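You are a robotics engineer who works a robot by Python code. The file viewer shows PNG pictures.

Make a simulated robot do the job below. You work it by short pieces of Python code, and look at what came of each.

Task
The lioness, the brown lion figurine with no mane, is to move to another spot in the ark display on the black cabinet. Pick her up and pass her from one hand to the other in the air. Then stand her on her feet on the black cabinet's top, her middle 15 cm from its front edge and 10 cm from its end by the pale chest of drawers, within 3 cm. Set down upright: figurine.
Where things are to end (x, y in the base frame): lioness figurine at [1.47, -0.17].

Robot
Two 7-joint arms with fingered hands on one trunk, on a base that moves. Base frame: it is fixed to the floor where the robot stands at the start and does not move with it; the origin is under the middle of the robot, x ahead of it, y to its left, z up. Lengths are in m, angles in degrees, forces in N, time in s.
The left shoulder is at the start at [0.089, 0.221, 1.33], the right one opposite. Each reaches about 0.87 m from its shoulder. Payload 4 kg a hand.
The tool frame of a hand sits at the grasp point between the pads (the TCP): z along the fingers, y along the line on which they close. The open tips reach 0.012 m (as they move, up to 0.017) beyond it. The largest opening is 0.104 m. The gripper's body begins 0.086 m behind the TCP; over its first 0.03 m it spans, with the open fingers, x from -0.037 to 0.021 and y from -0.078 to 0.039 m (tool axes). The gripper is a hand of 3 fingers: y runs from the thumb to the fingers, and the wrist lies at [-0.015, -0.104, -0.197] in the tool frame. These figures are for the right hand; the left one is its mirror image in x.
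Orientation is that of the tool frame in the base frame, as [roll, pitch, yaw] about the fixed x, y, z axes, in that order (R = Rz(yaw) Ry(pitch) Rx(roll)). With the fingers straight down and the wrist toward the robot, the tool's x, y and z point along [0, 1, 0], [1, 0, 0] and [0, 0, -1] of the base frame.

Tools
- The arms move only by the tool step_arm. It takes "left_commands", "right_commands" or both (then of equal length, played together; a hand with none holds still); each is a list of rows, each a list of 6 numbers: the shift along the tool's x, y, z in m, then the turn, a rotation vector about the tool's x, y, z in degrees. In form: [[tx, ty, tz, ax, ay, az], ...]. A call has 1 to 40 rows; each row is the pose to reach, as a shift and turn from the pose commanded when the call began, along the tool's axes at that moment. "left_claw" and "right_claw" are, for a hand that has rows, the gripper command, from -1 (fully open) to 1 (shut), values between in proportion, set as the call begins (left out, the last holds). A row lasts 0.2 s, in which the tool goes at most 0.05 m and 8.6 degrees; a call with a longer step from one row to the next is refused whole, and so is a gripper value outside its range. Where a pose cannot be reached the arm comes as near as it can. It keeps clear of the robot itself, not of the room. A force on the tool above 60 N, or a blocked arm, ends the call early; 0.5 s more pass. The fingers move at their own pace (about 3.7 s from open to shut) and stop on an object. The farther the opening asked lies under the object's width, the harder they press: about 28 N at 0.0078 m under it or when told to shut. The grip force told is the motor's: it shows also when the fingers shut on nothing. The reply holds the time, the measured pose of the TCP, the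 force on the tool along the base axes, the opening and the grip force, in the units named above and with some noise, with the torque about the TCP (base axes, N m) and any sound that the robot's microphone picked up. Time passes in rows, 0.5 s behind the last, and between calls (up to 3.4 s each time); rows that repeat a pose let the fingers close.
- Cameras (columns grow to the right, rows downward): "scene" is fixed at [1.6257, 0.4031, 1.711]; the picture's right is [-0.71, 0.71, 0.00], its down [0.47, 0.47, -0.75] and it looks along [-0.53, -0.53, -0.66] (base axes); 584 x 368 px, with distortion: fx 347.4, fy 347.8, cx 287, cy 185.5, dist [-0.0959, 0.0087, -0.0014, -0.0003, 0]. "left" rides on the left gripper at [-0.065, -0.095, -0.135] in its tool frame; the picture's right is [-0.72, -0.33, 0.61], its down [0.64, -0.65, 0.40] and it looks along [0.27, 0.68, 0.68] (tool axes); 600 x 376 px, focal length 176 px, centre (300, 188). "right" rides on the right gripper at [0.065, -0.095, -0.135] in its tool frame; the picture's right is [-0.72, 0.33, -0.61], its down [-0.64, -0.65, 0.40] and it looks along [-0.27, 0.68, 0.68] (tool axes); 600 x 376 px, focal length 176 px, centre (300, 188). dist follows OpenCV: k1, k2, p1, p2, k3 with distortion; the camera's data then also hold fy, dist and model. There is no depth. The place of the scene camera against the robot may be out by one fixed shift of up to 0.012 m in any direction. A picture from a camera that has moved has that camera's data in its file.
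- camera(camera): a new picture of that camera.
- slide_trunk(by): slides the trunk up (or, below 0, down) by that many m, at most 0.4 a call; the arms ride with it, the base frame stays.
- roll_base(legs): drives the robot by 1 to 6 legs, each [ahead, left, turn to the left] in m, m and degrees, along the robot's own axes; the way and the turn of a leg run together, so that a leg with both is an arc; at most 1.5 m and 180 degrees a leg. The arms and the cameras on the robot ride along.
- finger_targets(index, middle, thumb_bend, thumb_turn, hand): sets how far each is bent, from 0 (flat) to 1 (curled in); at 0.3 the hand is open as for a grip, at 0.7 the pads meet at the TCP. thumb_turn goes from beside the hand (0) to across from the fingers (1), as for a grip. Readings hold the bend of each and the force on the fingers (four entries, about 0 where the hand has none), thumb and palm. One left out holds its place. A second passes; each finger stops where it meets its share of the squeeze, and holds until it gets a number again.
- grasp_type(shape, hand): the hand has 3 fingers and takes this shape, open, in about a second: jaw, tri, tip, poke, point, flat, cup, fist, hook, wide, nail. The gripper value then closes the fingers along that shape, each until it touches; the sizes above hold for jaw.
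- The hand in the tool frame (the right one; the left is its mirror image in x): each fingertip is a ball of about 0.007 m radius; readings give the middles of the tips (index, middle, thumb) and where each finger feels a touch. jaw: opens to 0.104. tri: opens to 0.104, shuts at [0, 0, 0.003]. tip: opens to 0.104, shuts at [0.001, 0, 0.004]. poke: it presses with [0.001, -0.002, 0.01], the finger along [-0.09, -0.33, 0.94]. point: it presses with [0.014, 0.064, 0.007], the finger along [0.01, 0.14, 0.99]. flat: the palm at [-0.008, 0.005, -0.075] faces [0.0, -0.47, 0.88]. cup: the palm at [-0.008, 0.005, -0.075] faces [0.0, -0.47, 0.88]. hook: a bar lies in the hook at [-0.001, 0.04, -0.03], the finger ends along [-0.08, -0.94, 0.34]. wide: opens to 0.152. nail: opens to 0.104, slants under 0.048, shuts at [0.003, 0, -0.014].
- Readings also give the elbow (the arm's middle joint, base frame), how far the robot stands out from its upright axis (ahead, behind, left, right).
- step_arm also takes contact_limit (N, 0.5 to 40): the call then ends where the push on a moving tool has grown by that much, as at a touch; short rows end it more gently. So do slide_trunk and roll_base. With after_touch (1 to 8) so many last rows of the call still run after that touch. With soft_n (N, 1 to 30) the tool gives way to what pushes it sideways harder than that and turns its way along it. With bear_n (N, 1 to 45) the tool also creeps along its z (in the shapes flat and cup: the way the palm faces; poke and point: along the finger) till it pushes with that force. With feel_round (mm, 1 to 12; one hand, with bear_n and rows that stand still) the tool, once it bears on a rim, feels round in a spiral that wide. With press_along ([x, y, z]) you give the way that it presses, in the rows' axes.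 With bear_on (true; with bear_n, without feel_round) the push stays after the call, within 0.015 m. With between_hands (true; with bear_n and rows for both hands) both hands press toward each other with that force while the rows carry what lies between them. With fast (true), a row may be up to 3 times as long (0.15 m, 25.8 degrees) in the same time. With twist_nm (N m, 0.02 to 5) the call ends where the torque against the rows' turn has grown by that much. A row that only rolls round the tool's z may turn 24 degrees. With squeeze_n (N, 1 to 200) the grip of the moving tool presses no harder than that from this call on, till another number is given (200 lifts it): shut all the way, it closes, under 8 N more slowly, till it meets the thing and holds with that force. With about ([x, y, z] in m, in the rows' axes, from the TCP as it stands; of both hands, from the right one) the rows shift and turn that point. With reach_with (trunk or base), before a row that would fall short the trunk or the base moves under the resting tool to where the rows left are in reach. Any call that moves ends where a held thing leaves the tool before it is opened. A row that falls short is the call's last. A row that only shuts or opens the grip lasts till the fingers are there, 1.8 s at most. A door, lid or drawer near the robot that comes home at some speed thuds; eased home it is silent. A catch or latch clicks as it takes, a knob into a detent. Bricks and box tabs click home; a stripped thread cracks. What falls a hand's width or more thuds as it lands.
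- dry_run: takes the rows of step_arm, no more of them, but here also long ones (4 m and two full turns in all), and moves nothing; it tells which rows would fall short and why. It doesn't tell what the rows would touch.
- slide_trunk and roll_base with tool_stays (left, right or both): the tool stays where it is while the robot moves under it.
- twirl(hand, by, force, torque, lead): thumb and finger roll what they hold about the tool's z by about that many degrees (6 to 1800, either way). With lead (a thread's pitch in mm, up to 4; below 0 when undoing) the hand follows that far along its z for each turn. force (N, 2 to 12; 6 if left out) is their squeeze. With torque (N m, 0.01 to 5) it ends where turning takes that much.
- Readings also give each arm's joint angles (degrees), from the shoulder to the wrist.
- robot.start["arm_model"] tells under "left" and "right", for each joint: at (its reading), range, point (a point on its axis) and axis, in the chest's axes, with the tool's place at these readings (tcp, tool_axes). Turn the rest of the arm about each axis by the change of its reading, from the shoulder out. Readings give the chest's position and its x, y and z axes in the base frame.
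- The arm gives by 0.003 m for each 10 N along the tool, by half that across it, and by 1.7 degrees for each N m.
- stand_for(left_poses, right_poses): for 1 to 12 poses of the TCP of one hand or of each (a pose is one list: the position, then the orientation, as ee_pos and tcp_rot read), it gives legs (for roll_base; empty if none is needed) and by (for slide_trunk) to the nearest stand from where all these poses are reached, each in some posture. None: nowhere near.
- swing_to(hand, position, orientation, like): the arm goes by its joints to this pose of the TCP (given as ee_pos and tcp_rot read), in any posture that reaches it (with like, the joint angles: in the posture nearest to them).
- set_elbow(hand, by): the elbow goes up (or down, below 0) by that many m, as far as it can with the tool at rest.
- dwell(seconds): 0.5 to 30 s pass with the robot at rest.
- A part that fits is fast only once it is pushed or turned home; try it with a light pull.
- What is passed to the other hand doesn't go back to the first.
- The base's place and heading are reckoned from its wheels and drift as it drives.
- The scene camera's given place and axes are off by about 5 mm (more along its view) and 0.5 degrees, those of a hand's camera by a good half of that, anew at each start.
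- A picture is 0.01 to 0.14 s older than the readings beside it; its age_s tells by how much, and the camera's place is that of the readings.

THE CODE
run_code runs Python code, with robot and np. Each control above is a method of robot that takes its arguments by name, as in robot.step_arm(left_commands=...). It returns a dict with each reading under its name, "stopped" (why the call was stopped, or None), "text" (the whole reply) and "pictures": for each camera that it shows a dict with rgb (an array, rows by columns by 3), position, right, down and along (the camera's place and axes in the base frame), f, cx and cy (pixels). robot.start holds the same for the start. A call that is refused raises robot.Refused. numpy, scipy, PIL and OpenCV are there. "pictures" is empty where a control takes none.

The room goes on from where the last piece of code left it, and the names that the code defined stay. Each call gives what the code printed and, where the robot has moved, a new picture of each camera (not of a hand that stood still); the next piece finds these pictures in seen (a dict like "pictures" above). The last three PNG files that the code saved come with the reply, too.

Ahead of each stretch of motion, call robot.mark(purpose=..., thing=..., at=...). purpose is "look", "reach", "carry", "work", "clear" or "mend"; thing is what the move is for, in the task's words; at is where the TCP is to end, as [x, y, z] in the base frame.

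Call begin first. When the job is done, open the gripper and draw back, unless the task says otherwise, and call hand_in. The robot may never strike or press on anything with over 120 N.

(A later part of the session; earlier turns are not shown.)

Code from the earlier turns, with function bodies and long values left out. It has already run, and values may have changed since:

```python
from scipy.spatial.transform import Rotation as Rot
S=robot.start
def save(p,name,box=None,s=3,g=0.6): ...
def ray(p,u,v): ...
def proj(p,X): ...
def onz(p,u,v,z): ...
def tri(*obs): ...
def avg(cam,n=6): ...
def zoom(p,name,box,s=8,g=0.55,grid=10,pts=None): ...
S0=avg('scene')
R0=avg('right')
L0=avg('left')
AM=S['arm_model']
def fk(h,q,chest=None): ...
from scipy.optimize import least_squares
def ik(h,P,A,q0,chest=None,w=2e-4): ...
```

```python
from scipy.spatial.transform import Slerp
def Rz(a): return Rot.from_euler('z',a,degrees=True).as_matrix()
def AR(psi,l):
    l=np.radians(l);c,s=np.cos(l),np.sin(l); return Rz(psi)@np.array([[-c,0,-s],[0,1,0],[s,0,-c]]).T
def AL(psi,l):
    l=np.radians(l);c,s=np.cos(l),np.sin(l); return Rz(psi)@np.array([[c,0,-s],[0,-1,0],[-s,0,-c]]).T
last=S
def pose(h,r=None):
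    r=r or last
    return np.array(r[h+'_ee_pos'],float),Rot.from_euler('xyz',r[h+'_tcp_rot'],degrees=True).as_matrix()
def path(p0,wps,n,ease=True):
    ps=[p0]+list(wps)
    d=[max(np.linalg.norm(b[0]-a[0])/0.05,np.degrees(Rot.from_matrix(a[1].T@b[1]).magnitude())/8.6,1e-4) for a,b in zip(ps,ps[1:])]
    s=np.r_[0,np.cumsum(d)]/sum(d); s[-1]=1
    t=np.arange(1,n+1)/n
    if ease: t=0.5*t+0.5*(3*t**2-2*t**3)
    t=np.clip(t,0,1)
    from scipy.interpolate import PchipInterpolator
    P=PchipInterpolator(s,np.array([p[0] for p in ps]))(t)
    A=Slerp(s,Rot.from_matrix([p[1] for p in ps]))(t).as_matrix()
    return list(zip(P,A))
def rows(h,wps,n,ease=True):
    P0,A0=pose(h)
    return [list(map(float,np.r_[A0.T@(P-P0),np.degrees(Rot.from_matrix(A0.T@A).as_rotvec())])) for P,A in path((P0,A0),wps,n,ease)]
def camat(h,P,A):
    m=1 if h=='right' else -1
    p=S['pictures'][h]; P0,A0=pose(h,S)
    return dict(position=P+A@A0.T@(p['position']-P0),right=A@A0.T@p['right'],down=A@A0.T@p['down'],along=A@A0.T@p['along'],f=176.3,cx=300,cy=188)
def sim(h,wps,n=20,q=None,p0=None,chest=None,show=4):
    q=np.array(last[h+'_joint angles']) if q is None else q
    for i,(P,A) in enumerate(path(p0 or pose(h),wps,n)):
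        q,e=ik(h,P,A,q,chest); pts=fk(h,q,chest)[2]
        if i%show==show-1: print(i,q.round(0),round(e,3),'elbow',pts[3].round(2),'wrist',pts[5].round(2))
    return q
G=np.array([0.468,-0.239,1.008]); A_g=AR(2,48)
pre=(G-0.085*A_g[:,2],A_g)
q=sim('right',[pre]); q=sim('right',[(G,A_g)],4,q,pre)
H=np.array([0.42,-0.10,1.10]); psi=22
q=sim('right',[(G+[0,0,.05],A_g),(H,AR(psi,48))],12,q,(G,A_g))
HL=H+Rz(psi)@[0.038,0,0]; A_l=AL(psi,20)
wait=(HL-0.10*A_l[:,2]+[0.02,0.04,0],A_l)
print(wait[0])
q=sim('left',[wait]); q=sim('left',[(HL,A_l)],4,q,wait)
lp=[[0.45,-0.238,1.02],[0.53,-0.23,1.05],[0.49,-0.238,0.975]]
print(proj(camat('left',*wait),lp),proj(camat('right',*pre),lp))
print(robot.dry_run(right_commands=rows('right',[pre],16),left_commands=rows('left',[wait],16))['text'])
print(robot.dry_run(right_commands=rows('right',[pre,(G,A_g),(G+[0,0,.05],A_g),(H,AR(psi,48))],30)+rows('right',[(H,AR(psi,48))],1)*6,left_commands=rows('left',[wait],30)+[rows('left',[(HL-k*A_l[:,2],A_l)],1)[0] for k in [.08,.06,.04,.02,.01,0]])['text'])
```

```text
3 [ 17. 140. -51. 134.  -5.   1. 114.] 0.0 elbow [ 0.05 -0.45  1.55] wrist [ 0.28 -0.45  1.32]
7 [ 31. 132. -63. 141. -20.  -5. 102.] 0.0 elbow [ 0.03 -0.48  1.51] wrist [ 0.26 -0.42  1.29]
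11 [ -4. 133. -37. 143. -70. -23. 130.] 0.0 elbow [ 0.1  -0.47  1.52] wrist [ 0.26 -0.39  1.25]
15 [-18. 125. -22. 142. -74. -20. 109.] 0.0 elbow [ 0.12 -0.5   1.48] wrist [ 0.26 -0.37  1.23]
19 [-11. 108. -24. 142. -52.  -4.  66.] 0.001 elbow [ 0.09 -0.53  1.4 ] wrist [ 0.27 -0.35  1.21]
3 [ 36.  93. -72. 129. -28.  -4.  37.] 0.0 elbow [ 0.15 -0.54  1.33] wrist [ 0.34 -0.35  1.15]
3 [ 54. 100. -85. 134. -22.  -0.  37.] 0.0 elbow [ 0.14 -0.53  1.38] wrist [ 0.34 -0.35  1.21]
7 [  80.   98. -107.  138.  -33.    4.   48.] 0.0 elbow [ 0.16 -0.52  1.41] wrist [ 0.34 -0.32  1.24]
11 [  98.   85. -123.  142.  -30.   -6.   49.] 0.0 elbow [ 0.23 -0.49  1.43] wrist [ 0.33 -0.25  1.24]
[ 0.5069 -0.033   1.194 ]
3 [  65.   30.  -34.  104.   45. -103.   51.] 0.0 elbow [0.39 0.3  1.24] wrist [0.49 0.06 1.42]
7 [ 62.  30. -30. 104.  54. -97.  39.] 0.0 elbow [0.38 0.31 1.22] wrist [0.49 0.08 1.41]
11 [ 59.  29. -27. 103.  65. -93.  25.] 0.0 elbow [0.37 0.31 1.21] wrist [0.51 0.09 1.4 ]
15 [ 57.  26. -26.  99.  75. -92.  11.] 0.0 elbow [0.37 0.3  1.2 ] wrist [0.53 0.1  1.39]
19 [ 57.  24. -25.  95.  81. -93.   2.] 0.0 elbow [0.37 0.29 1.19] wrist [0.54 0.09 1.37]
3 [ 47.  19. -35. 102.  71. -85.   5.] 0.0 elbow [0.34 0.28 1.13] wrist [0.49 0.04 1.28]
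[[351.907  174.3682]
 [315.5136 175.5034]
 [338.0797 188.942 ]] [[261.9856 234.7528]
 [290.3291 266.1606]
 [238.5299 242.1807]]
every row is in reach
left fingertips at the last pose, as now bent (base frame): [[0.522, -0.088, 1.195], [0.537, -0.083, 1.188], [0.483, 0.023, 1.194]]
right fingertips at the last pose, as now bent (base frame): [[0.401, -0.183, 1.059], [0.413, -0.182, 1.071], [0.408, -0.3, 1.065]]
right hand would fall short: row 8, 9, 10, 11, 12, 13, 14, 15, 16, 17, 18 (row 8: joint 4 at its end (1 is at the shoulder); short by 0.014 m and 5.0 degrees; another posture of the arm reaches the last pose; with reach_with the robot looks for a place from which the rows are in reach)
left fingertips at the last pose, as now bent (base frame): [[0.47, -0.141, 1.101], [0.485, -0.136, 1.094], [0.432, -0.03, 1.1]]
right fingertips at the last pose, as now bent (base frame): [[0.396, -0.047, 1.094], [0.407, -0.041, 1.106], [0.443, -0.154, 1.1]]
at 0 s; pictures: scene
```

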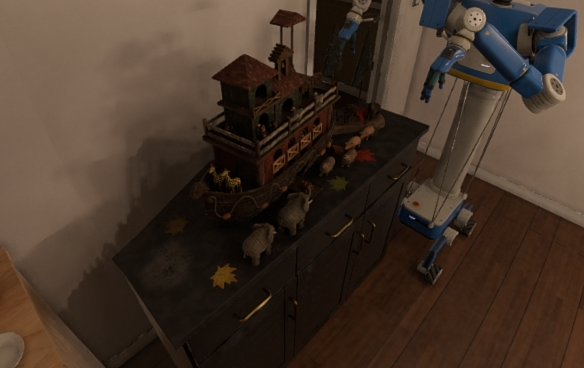

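```python
A_g=AR(2,42)
pre=(G-0.07*A_g[:,2]+[0.005,0,0],A_g)
print(pre[0])
q=sim('right',[pre]); q=sim('right',[(G,A_g)],4,q,pre)
H=np.array([0.43,-0.10,1.09])
HL=H+Rz(psi)@[0.038,0,0]; A_l=AL(psi,24)
wait=(HL-0.09*A_l[:,2]+[0.01,0.03,0],A_l)
def seq(h,segs):
    P0,A0=pose(h); out=[]; cur=(P0,A0)
    for wps,n in segs:
        out+=path(cur,wps,n); cur=wps[-1]
    return [list(map(float,np.r_[A0.T@(P-P0),np.degrees(Rot.from_matrix(A0.T@A).as_rotvec())])) for P,A in out]
r=seq('right',[([pre],16),([(G,A_g)],4),([(G+[0,0,.05],A_g),(H,AR(psi,42))],10),([(H,AR(psi,42))],6)])
l=seq('left',[([wait],16),([wait],14),([(HL,A_l)],6)])
print(robot.dry_run(right_commands=r,left_commands=l)['text'])
print(proj(camat('left',*wait),lp),proj(camat('right',*pre),lp))
# clearance of right hand to tree 1 along the way in
box=np.array([[x,y,z] for x in(-.028,.024) for y in(-.068,.074) for z in(-.1,.011)])
print([round(float(np.min(np.linalg.norm((P+box@A.T)[:,:2]-[0.536,-0.282],axis=1))),3) for P,A in path(pose('right'),[pre],16)])
print([round(float(np.min(np.linalg.norm((P+box*[-1,1,1]@A.T)[:,:2]-[0.536,-0.282],axis=1))),3) for P,A in path(pose('left'),[wait],16)])
```

```text
[ 0.4262 -0.2406  1.06  ]
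3 [ 14. 140. -49. 133.  -4.   2. 115.] 0.0 elbow [ 0.05 -0.45  1.55] wrist [ 0.29 -0.46  1.33]
7 [ 24. 131. -56. 138. -17.  -3. 102.] 0.0 elbow [ 0.05 -0.48  1.51] wrist [ 0.28 -0.42  1.29]
11 [ 29. 122. -61. 141. -32.  -4.  90.] 0.0 elbow [ 0.07 -0.51  1.47] wrist [ 0.28 -0.39  1.26]
15 [  1. 113. -32. 139. -29.  -2.  66.] 0.001 elbow [ 0.09 -0.53  1.43] wrist [ 0.3  -0.37  1.23]
19 [ 41. 105. -72. 139.  80.  -4. -60.] 0.0 elbow [ 0.12 -0.53  1.39] wrist [ 0.31 -0.35  1.22]
3 [ 39.  93. -73. 128.  74.  -5. -59.] 0.0 elbow [ 0.16 -0.54  1.34] wrist [ 0.35 -0.35  1.16]
every row is in reach
left fingertips at the last pose, as now bent (base frame): [[0.48, -0.141, 1.092], [0.495, -0.136, 1.084], [0.442, -0.03, 1.09]]
right fingertips at the last pose, as now bent (base frame): [[0.406, -0.047, 1.084], [0.418, -0.041, 1.095], [0.453, -0.154, 1.089]]
[[348.5396 175.5345]
 [310.8775 174.691 ]
 [333.2622 190.4396]] [[265.3286 228.2269]
 [299.8549 263.3415]
 [243.6214 239.7373]]
[0.159, 0.144, 0.13, 0.115, 0.1, 0.089, 0.082, 0.064, 0.056, 0.059, 0.072, 0.089, 0.105, 0.102, 0.091, 0.083]
[0.282, 0.283, 0.284, 0.273, 0.26, 0.246, 0.233, 0.219, 0.207, 0.196, 0.186, 0.178, 0.172, 0.168, 0.165, 0.163]
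at 0 s; pictures: scene
```

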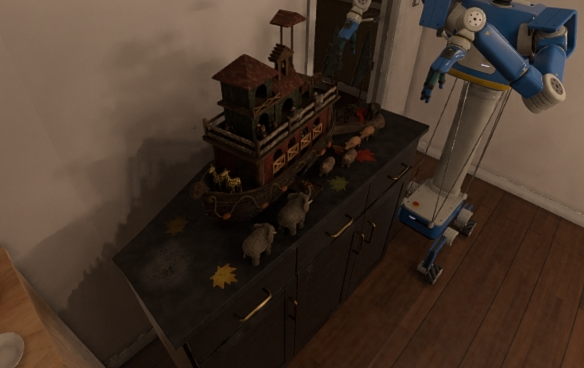

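```python
def show(r):
    print('stopped',r['stopped'],'t',r['time'])
    for h in ['left','right']:
        print(h,*[f"{k}={r.get(h+'_'+k)}" for k in ['ee_pos','tcp_rot','contact_force','opening','finger_force','finger forces','joint angles','elbow']])
    for k in r:
        if 'touch' in k or 'sound' in k: print(k,r[k])
    print(r['robot x, y, heading'],r['chest position'],r['stands out'])
mid=path(pose('right'),[pre],2)[0]; mid=(mid[0]+[-0.008,0,-0.003],mid[1])
rr=rows('right',[mid,pre],16); ll=rows('left',[wait],16)
d=robot.dry_run(right_commands=rr,left_commands=ll)['text']; print(d)
if d.startswith('every'):
    robot.mark(purpose='reach',thing='lioness figurine',at=[float(x) for x in G])
    last=robot.step_arm(right_commands=rr,left_commands=ll,right_claw=-0.3,left_claw=-0.35)
    show(last)
    R1=avg('right');L1=avg('left');S1=avg('scene')
    zoom(R1,'a.png',(190,160,370,320),s=6)
    zoom(L1,'b.png',(270,120,390,230),s=9)
```

```text
every row is in reach
left fingertips at the last pose, as now bent (base frame): [[0.524, -0.097, 1.174], [0.538, -0.092, 1.166], [0.486, 0.014, 1.172]]
right fingertips at the last pose, as now bent (base frame): [[0.421, -0.183, 1.055], [0.435, -0.181, 1.065], [0.429, -0.299, 1.06]]
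stopped None t 6.2
left ee_pos=[0.507, -0.0404, 1.1746] tcp_rot=[-179.9, 24.0, 22.1] contact_force=[0.5, -0.1, 0.3] opening=0.0727 finger_force=0.0 finger forces=[0.0, 0.0, 0.0, 0.1, 0.1, 0.0] joint angles=[56.3, 25.7, -28.5, 93.0, 85.2, -88.9, 1.5] elbow=[0.3689, 0.2989, 1.1914]
right ee_pos=[0.4242, -0.2398, 1.0606] tcp_rot=[-179.8, 42.0, -178.0] contact_force=[0.2, -0.5, -0.5] opening=0.0692 finger_force=0.1 finger forces=[0.1, 0.0, 0.1, 0.1, 0.0, 0.0] joint angles=[-67.5, 117.5, 35.1, 134.4, -84.7, -3.4, 109.3] elbow=[0.1269, -0.5152, 1.4304]
[0.0009, -0.0017, -0.1] [0.004, -0.0015, 1.3176] [0.609, 0.305, 0.374, 0.599]
at 6 s; pictures: scene, right, left, a.png, b.png
```

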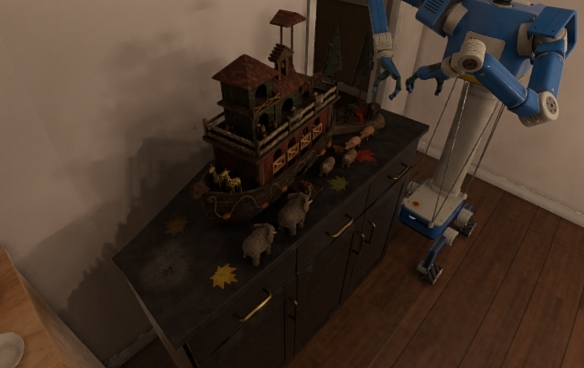

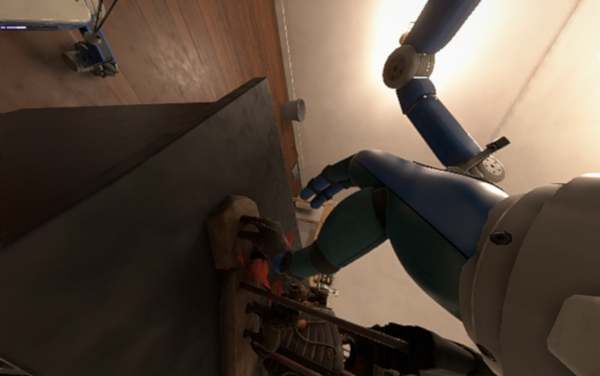

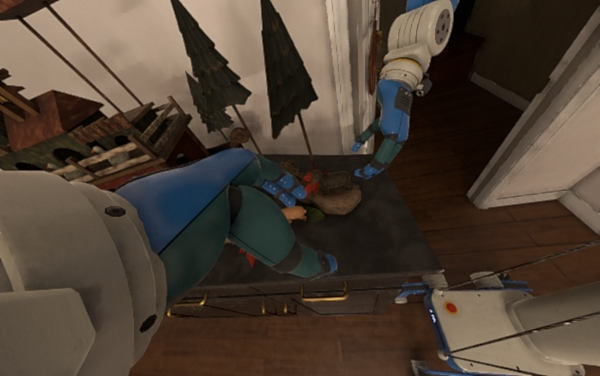

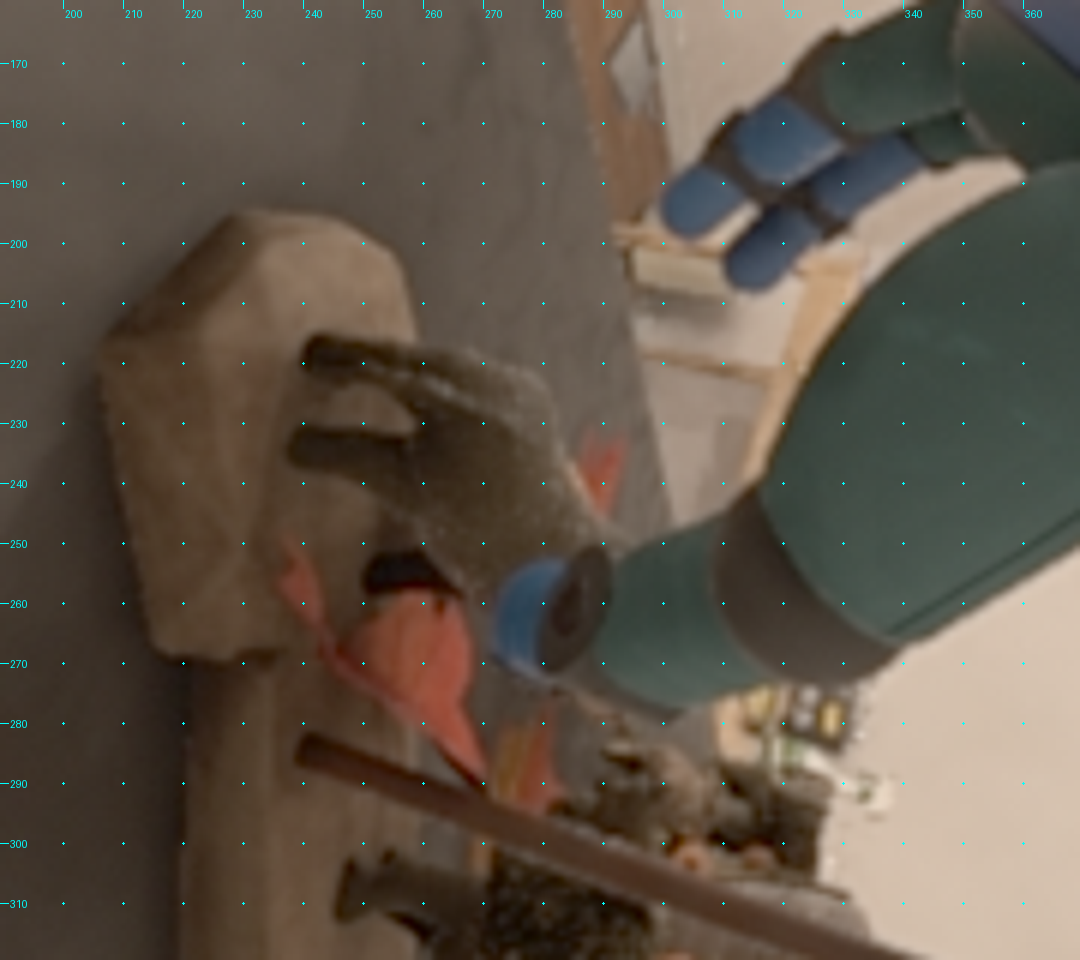

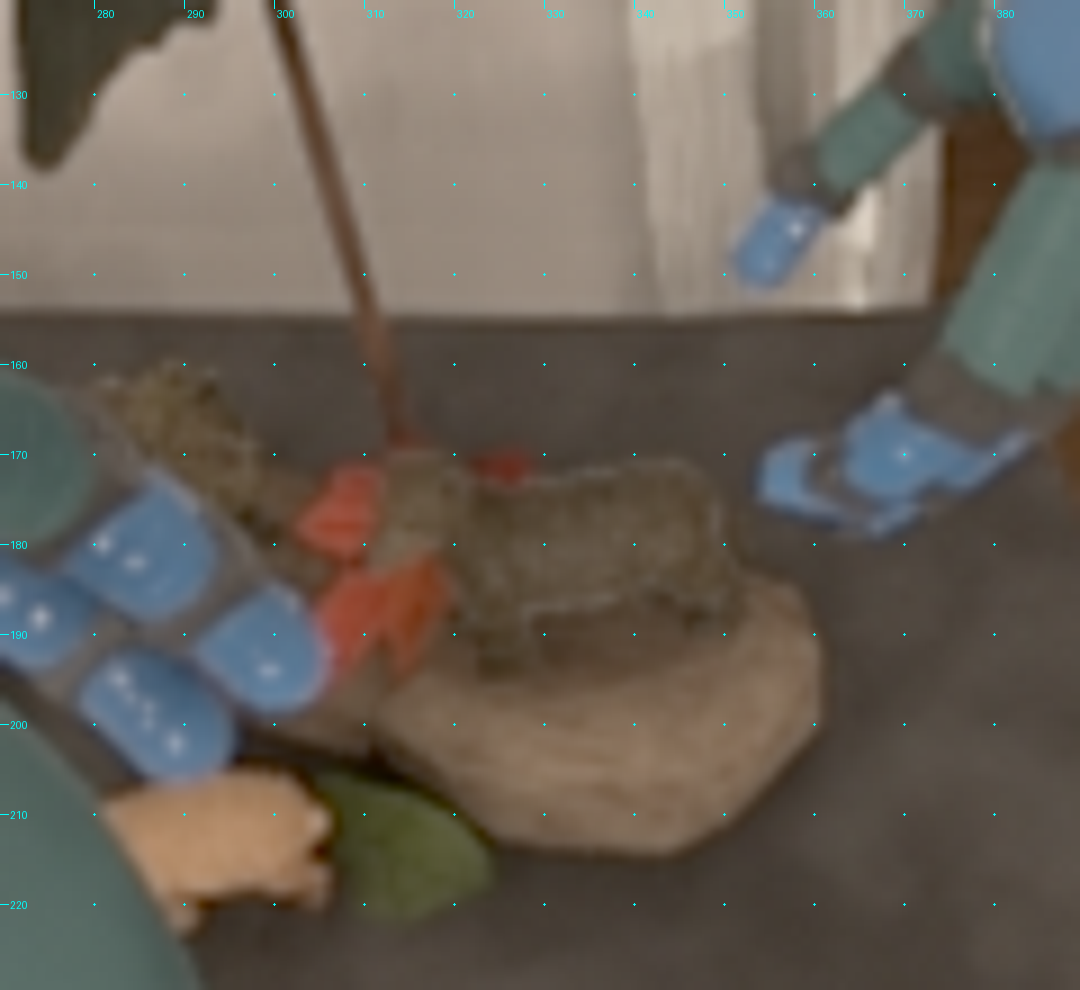

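```python
def tips(h,r=None):
    r=r or last; P,A=pose(h,r); return P+np.array(r[h+'_fingertips'])@A.T
print(last['right_fingertips'])
print('R tips in R1',proj(R1,tips('right')),'in L1',proj(L1,tips('right')),'L tips in L1',proj(L1,tips('left')),sep='\n')
print('R tips in R0',proj(R0,tips('right',S)))
print('tree foot',tri((R0,196,136),(R1,240,284),(L1,315.5,171)))
print('RH foot',tri((R0,146,138),(R1,239,234)))
print('LH foot/tail',tri((R0,129,137),(R1,241,219),(L1,349,188)))
print('RF foot',tri((R0,173,124),(R1,251,255)))
print('LF foot',tri((L0,594,209),(L1,325,192),(S0,370,119.5)))
print('rump top',tri((R0,128,107),(R1,278,224),(L1,347,173)))
print('head top',tri((R0,171,82),(L1,317,174),(S0,371,104)))
print('leaf tip',tri((R0,162,145),(R1,237,249),(L1,329,172)))
def enh(p,name,box,s=12,pts=None,lo=1,hi=97):
    q=dict(p); c=p['rgb'][box[1]:box[3],box[0]:box[2]]; a,b=np.percentile(c,[lo,hi]); q['rgb']=(p['rgb']-a*.8)/(b-a*.8)*255
    zoom(q,name,box,s=s,g=0.7,pts=pts)
enh(L1,'a.png',(300,160,365,205),s=16,hi=80)
enh(R0,'b.png',(110,70,200,150),s=11,hi=80)
enh(R1,'c.png',(225,205,305,285),s=11,hi=80)
```

```text
[[0.006, 0.0412, 0.0041], [-0.0114, 0.0411, 0.0039], [-0.0003, -0.0406, 0.0028]]
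R tips in R1
[[300.4507 192.4294]
 [311.1381 201.7945]
 [275.1998 261.8586]]
in L1
[[365.3048 175.9656]
 [358.3672 172.9929]
 [354.8831 148.5006]]
L tips in L1
[[299.36   191.6084]
 [289.2334 200.0926]
 [327.0521 263.6287]]
R tips in R0 [[305.9539 183.7271]
 [314.9629 192.1992]
 [265.1421 285.758 ]]
tree foot (array([ 0.5238, -0.2881,  0.9924]), [0.0023, 0.009, 0.0096])
RH foot (array([ 0.4656, -0.2467,  0.9809]), [0.0027, 0.0027])
LH foot/tail (array([ 0.4513, -0.2342,  0.9803]), [0.0029, 0.003, 0.0005])
RF foot (array([ 0.5201, -0.2447,  0.9788]), [0.0028, 0.0028])
LF foot (array([ 0.5123, -0.2284,  0.9789]), [0.003, 0.0044, 0.0017])
rump top (array([ 0.4532, -0.2307,  1.0341]), [0.0042, 0.0051, 0.0018])
head top (array([ 0.5204, -0.2303,  1.0513]), [0.0041, 0.004, 0.0011])
leaf tip (array([ 0.4784, -0.2704,  0.9915]), [0.0102, 0.013, 0.02])
at 6 s; pictures: a.png, b.png, c.png
```

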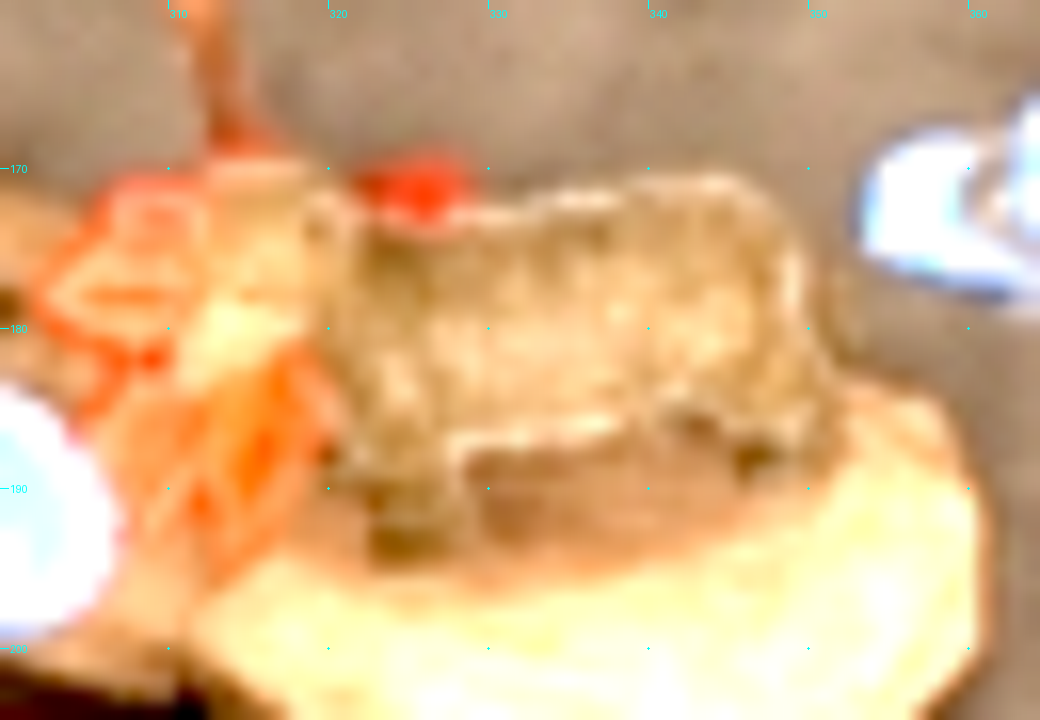

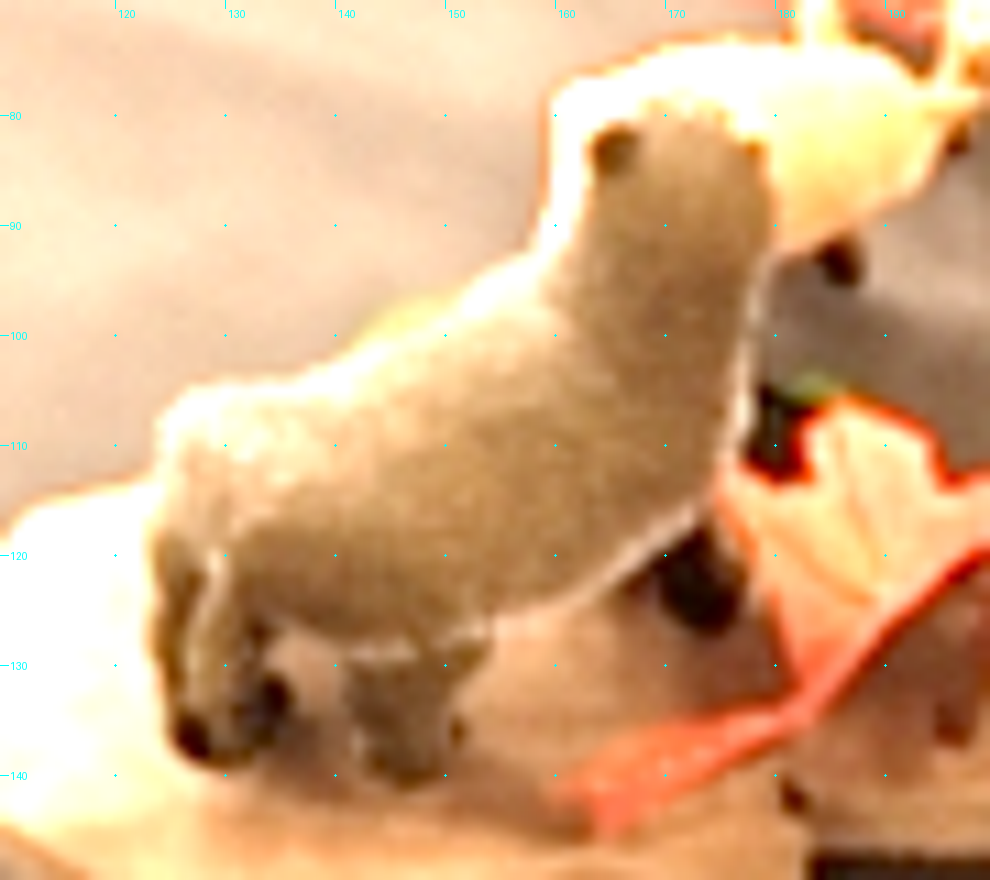

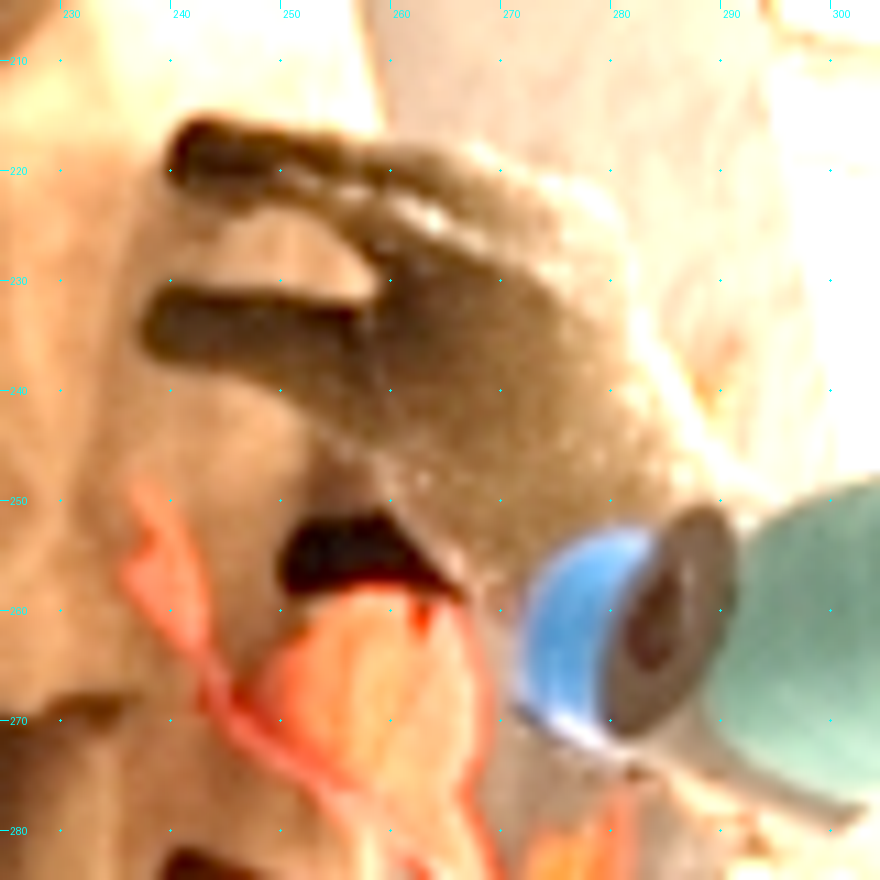

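```python
for p,n in [(S0,'scene'),(S1,'scene'),(R0,'right'),(R1,'right'),(L0,'left'),(L1,'left')]: p['cam']=n
def corr(p,c):
    M=np.array([p['right'],p['down'],p['along']]).T
    M2=M@Rot.from_rotvec(c[3:]).as_matrix(); q=dict(p)
    q['position']=p['position']+M@c[:3]; q['right'],q['down'],q['along']=M2.T
    return q
zoom(R0,'a.png',(245,165,345,305),s=7,pts=tips('right',S))
zoom(L1,'b.png',(280,130,460,290),s=6,pts=np.r_[tips('left'),tips('right')])
zoom(S1,'c.png',(355,55,445,135),s=11,pts=np.r_[tips('left'),tips('right')])
```

```text
at 6 s; pictures: a.png, b.png, c.png
```

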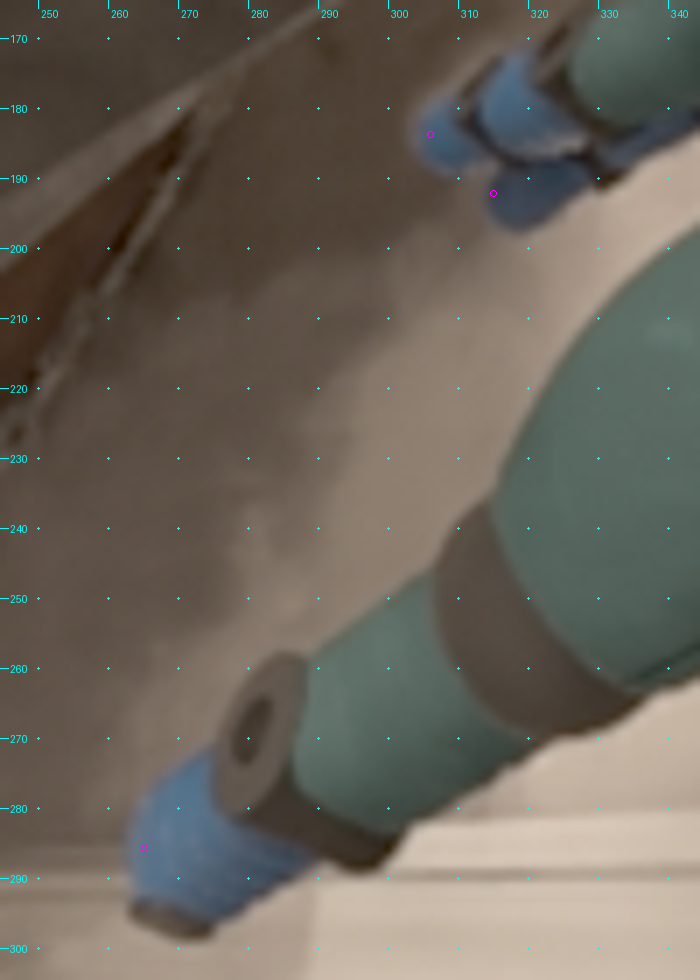

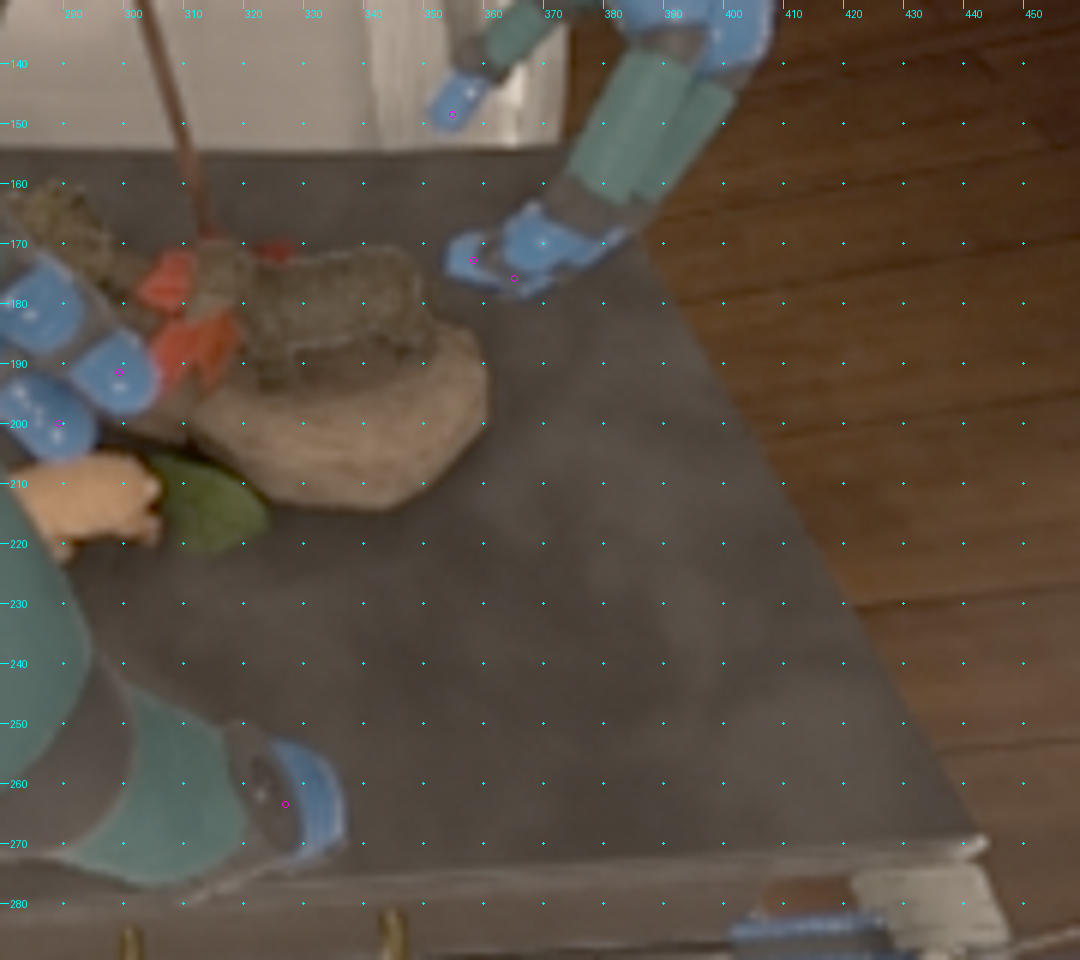

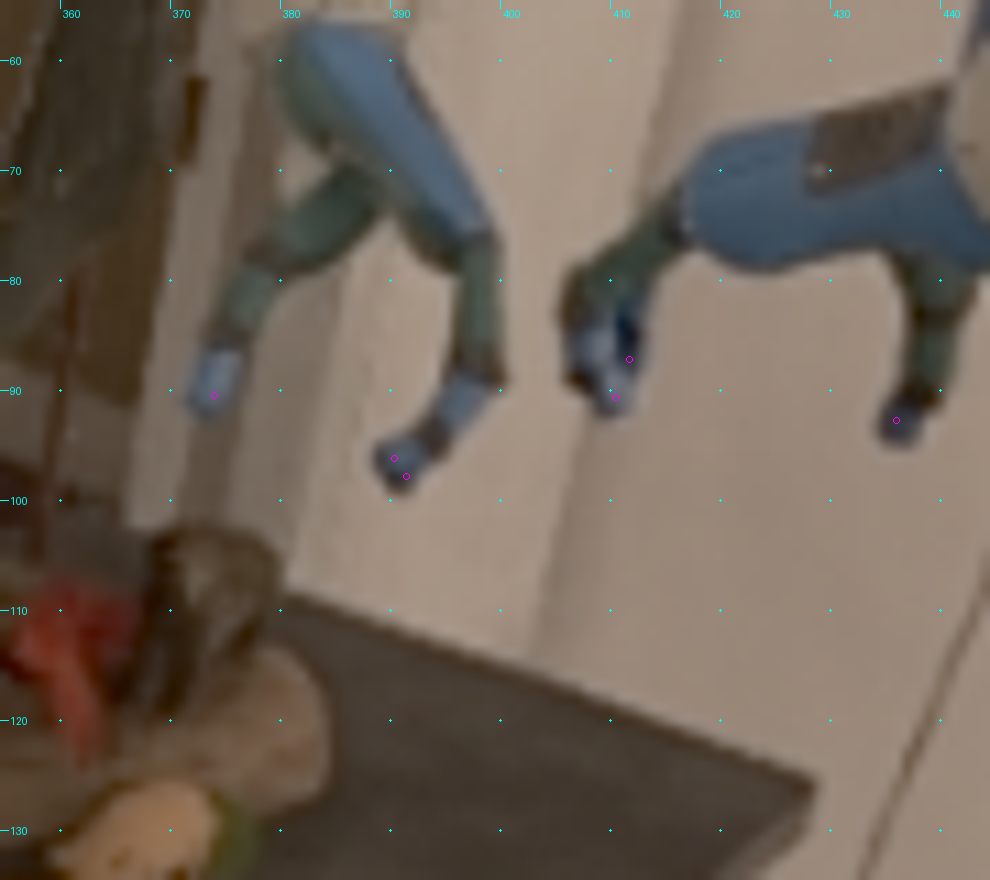

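```python
tR1,tL1,tR0=tips('right'),tips('left'),tips('right',S)
known=[(R1,tR1[0],304.7,194.2),(R1,tR1[1],315.3,203.2),(R1,tR1[2],280.5,263),(R0,tR0[0],309,184.5),(R0,tR0[1],319,192.6),(R0,tR0[2],271,287),
(L1,tL1[0],300.5,193),(L1,tL1[1],290.3,201.2),(L1,tL1[2],328,264),(L1,tR1[1],357,173),(L1,tR1[0],365.3,175.8),(L1,tR1[2],354.3,148.6),
(S1,tR1[2],373.3,90.6),(S1,tR1[0],391,97.7),(S1,tL1[2],436.2,93),(S1,tL1[1],410,90.6)]
feat={'RH':[(R0,146,138.5),(R1,238.5,234)],'LH':[(R0,133,134),(L1,346.5,188.5),(R1,243,221)],'tail':[(R0,127,137),(R1,242,219)],'RF':[(R0,173.5,125),(R1,251,255)],
'LF':[(L0,594,209),(L1,325,193.5),(S0,370,119.5)],'rump':[(R0,128,107),(R1,278,224),(L1,347,173)],'head':[(R0,171,82),(L1,316,174),(S0,371,104)],
'tree':[(R0,196,136.5),(R1,239.5,284.3)],'corner':[(S0,428.6,125.6),(L1,443.5,269),(R1,265,77)],'corner2':[(R0,157,250),(L1,383,154)],
'redleaf':[(S0,364,155),(L0,411,179),(R0,186,62)],'nose':[(S0,360.5,137),(L0,456.5,171.5)],'far':[(S0,176,348),(L0,280,98.5)]}
names=list(feat); X0=np.array([tri(*feat[n])[0] for n in names]); ci={'scene':0,'left':1,'right':2}
def res(x):
    c=x[:18].reshape(3,6);X=x[18:].reshape(-1,3);r=[]
    for p,P,u,v in known: r+=list((proj(corr(p,c[ci[p['cam']]]),P)[0]-[u,v])/0.8)
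    for n,P in zip(names,X):
        for p,u,v in feat[n]: r+=list((proj(corr(p,c[ci[p['cam']]]),P)[0]-[u,v])/1.5)
    r+=list((c/np.array([[.007,.007,.01,.009,.009,.009],[.003]*3+[.005]*3,[.003]*3+[.005]*3])).ravel())
    return np.array(r)
s=least_squares(res,np.r_[np.zeros(18),X0.ravel()],loss='soft_l1',x_scale=0.01)
C=s.x[:18].reshape(3,6);print(C,np.sqrt(np.mean(s.fun**2)))
F=dict(zip(names,s.x[18:].reshape(-1,3)))
for n in names: print(n,F[n])
def cc(p,n=None): return corr(p,C[ci[n or p['cam']]])
ax=[[x,-0.237,z] for x in (0.45,0.465,0.48,0.495,0.51,0.525) for z in (1.0,1.015,1.03)]
enh(cc(L1),'a.png',(300,160,365,205),s=14,hi=90,pts=ax)
enh(cc(R0),'b.png',(110,70,200,150),s=10,hi=95,pts=ax)
enh(cc(R1),'c.png',(225,205,305,285),s=10,hi=90,pts=ax)
```

```text
[[-0.0011 -0.0025  0.004   0.0007  0.0016  0.0045]
 [-0.001  -0.002  -0.0017 -0.0048  0.0004  0.0039]
 [-0.0043 -0.0013 -0.0004 -0.0011 -0.0022 -0.0034]] 0.6015211393849849
RH [ 0.4638 -0.2456  0.9766]
LH [ 0.4561 -0.2319  0.9775]
tail [ 0.4444 -0.2354  0.9827]
RF [ 0.517  -0.2446  0.9761]
LF [ 0.5126 -0.2256  0.9802]
rump [ 0.4546 -0.2271  1.0276]
head [ 0.5197 -0.2281  1.0525]
tree [ 0.5277 -0.2816  0.9777]
corner [ 0.3218 -0.0512  0.9476]
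corner2 [ 0.3499 -0.3729  0.9466]
redleaf [ 0.6952 -0.1227  0.9537]
nose [ 0.6447 -0.1785  0.9785]
far [ 1.5703 -0.008   0.9368]
at 6 s; pictures: a.png, b.png, c.png
```

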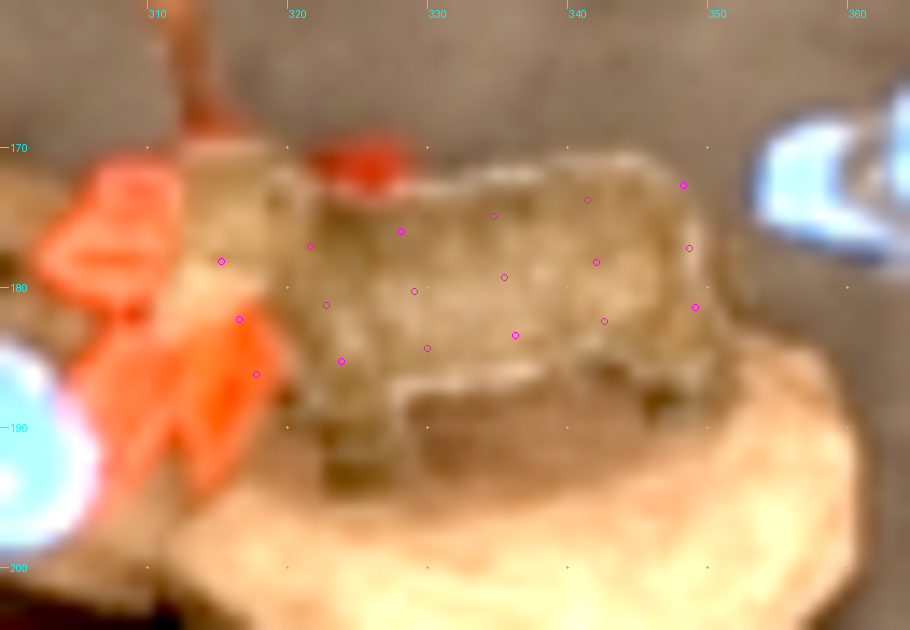

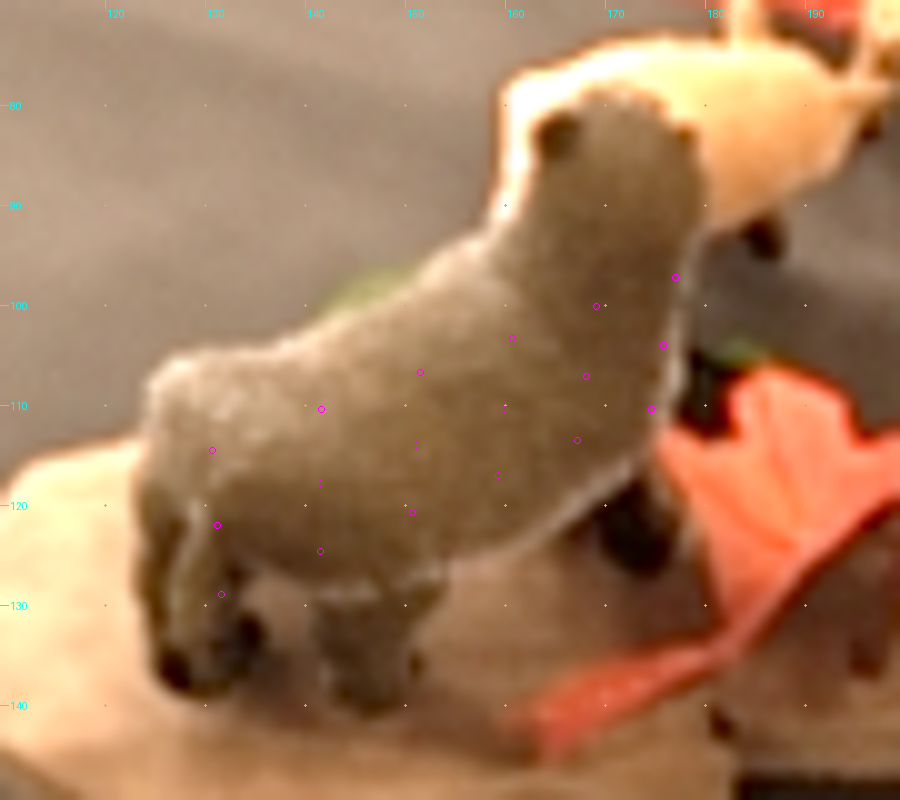

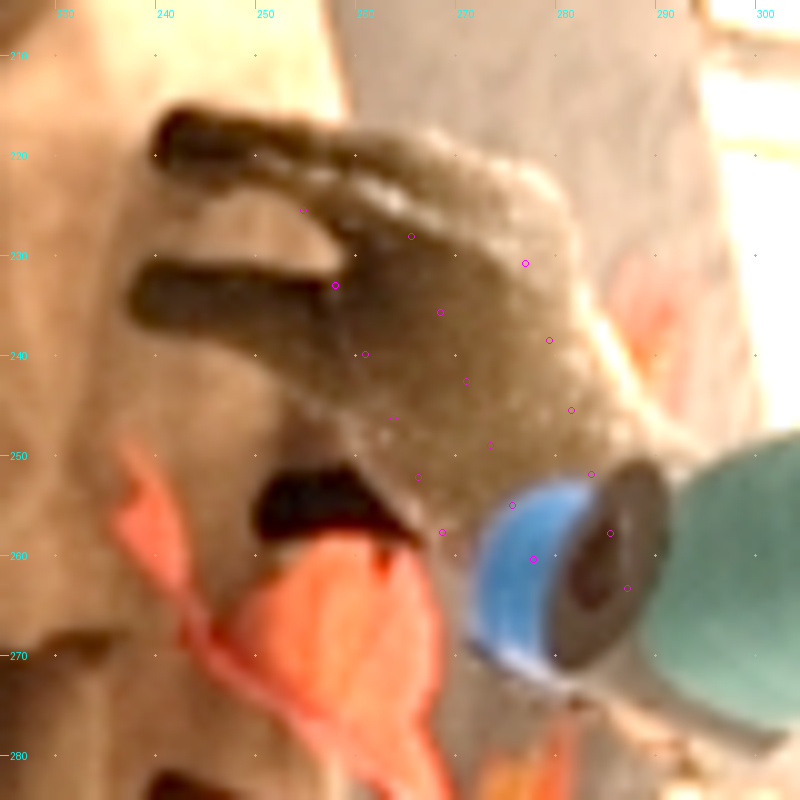

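```python
G=np.array([0.4655,-0.2355,1.0175]); A_g=AR(0,42)
robot.mark(purpose='reach',thing='lioness figurine',at=[float(x) for x in G])
last=robot.step_arm(right_commands=rows('right',[(G,A_g)],7))
show(last)
R2=cc(avg('right'),'right');L2=cc(avg('left'),'left');S2=cc(avg('scene'),'scene')
print(tips('right'))
zoom(R2,'a.png',(210,150,370,300),s=6)
zoom(L2,'b.png',(290,130,390,220),s=9)
zoom(S2,'c.png',(340,75,410,135),s=12)
```

```text
stopped None t 8.0
left ee_pos=[0.5081, -0.0404, 1.1746] tcp_rot=[-179.8, 24.1, 22.1] contact_force=[0.1, 0.5, -1.0] opening=0.0727 finger_force=0.1 finger forces=[0.0, 0.0, 0.0, 0.1, 0.0, 0.0] joint angles=[56.5, 25.6, -28.5, 93.0, 85.2, -89.0, 1.7] elbow=[0.3688, 0.2958, 1.1875]
right ee_pos=[0.4669, -0.2356, 1.0181] tcp_rot=[179.6, 41.9, 180.0] contact_force=[0.9, -0.2, 0.1] opening=0.0692 finger_force=0.1 finger forces=[0.0, 0.0, 0.0, 0.1, 0.0, 0.0] joint angles=[-66.0, 139.9, 23.9, 124.8, -78.2, -23.7, 113.5] elbow=[0.2314, -0.4587, 1.454]
[0.0009, -0.0017, -0.1] [0.0038, -0.0007, 1.3169] [0.61, 0.304, 0.374, 0.539]
[[ 0.465  -0.1944  1.0113]
 [ 0.4778 -0.1945  1.023 ]
 [ 0.4692 -0.2762  1.016 ]]
at 8 s; pictures: scene, right, a.png, b.png, c.png
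```

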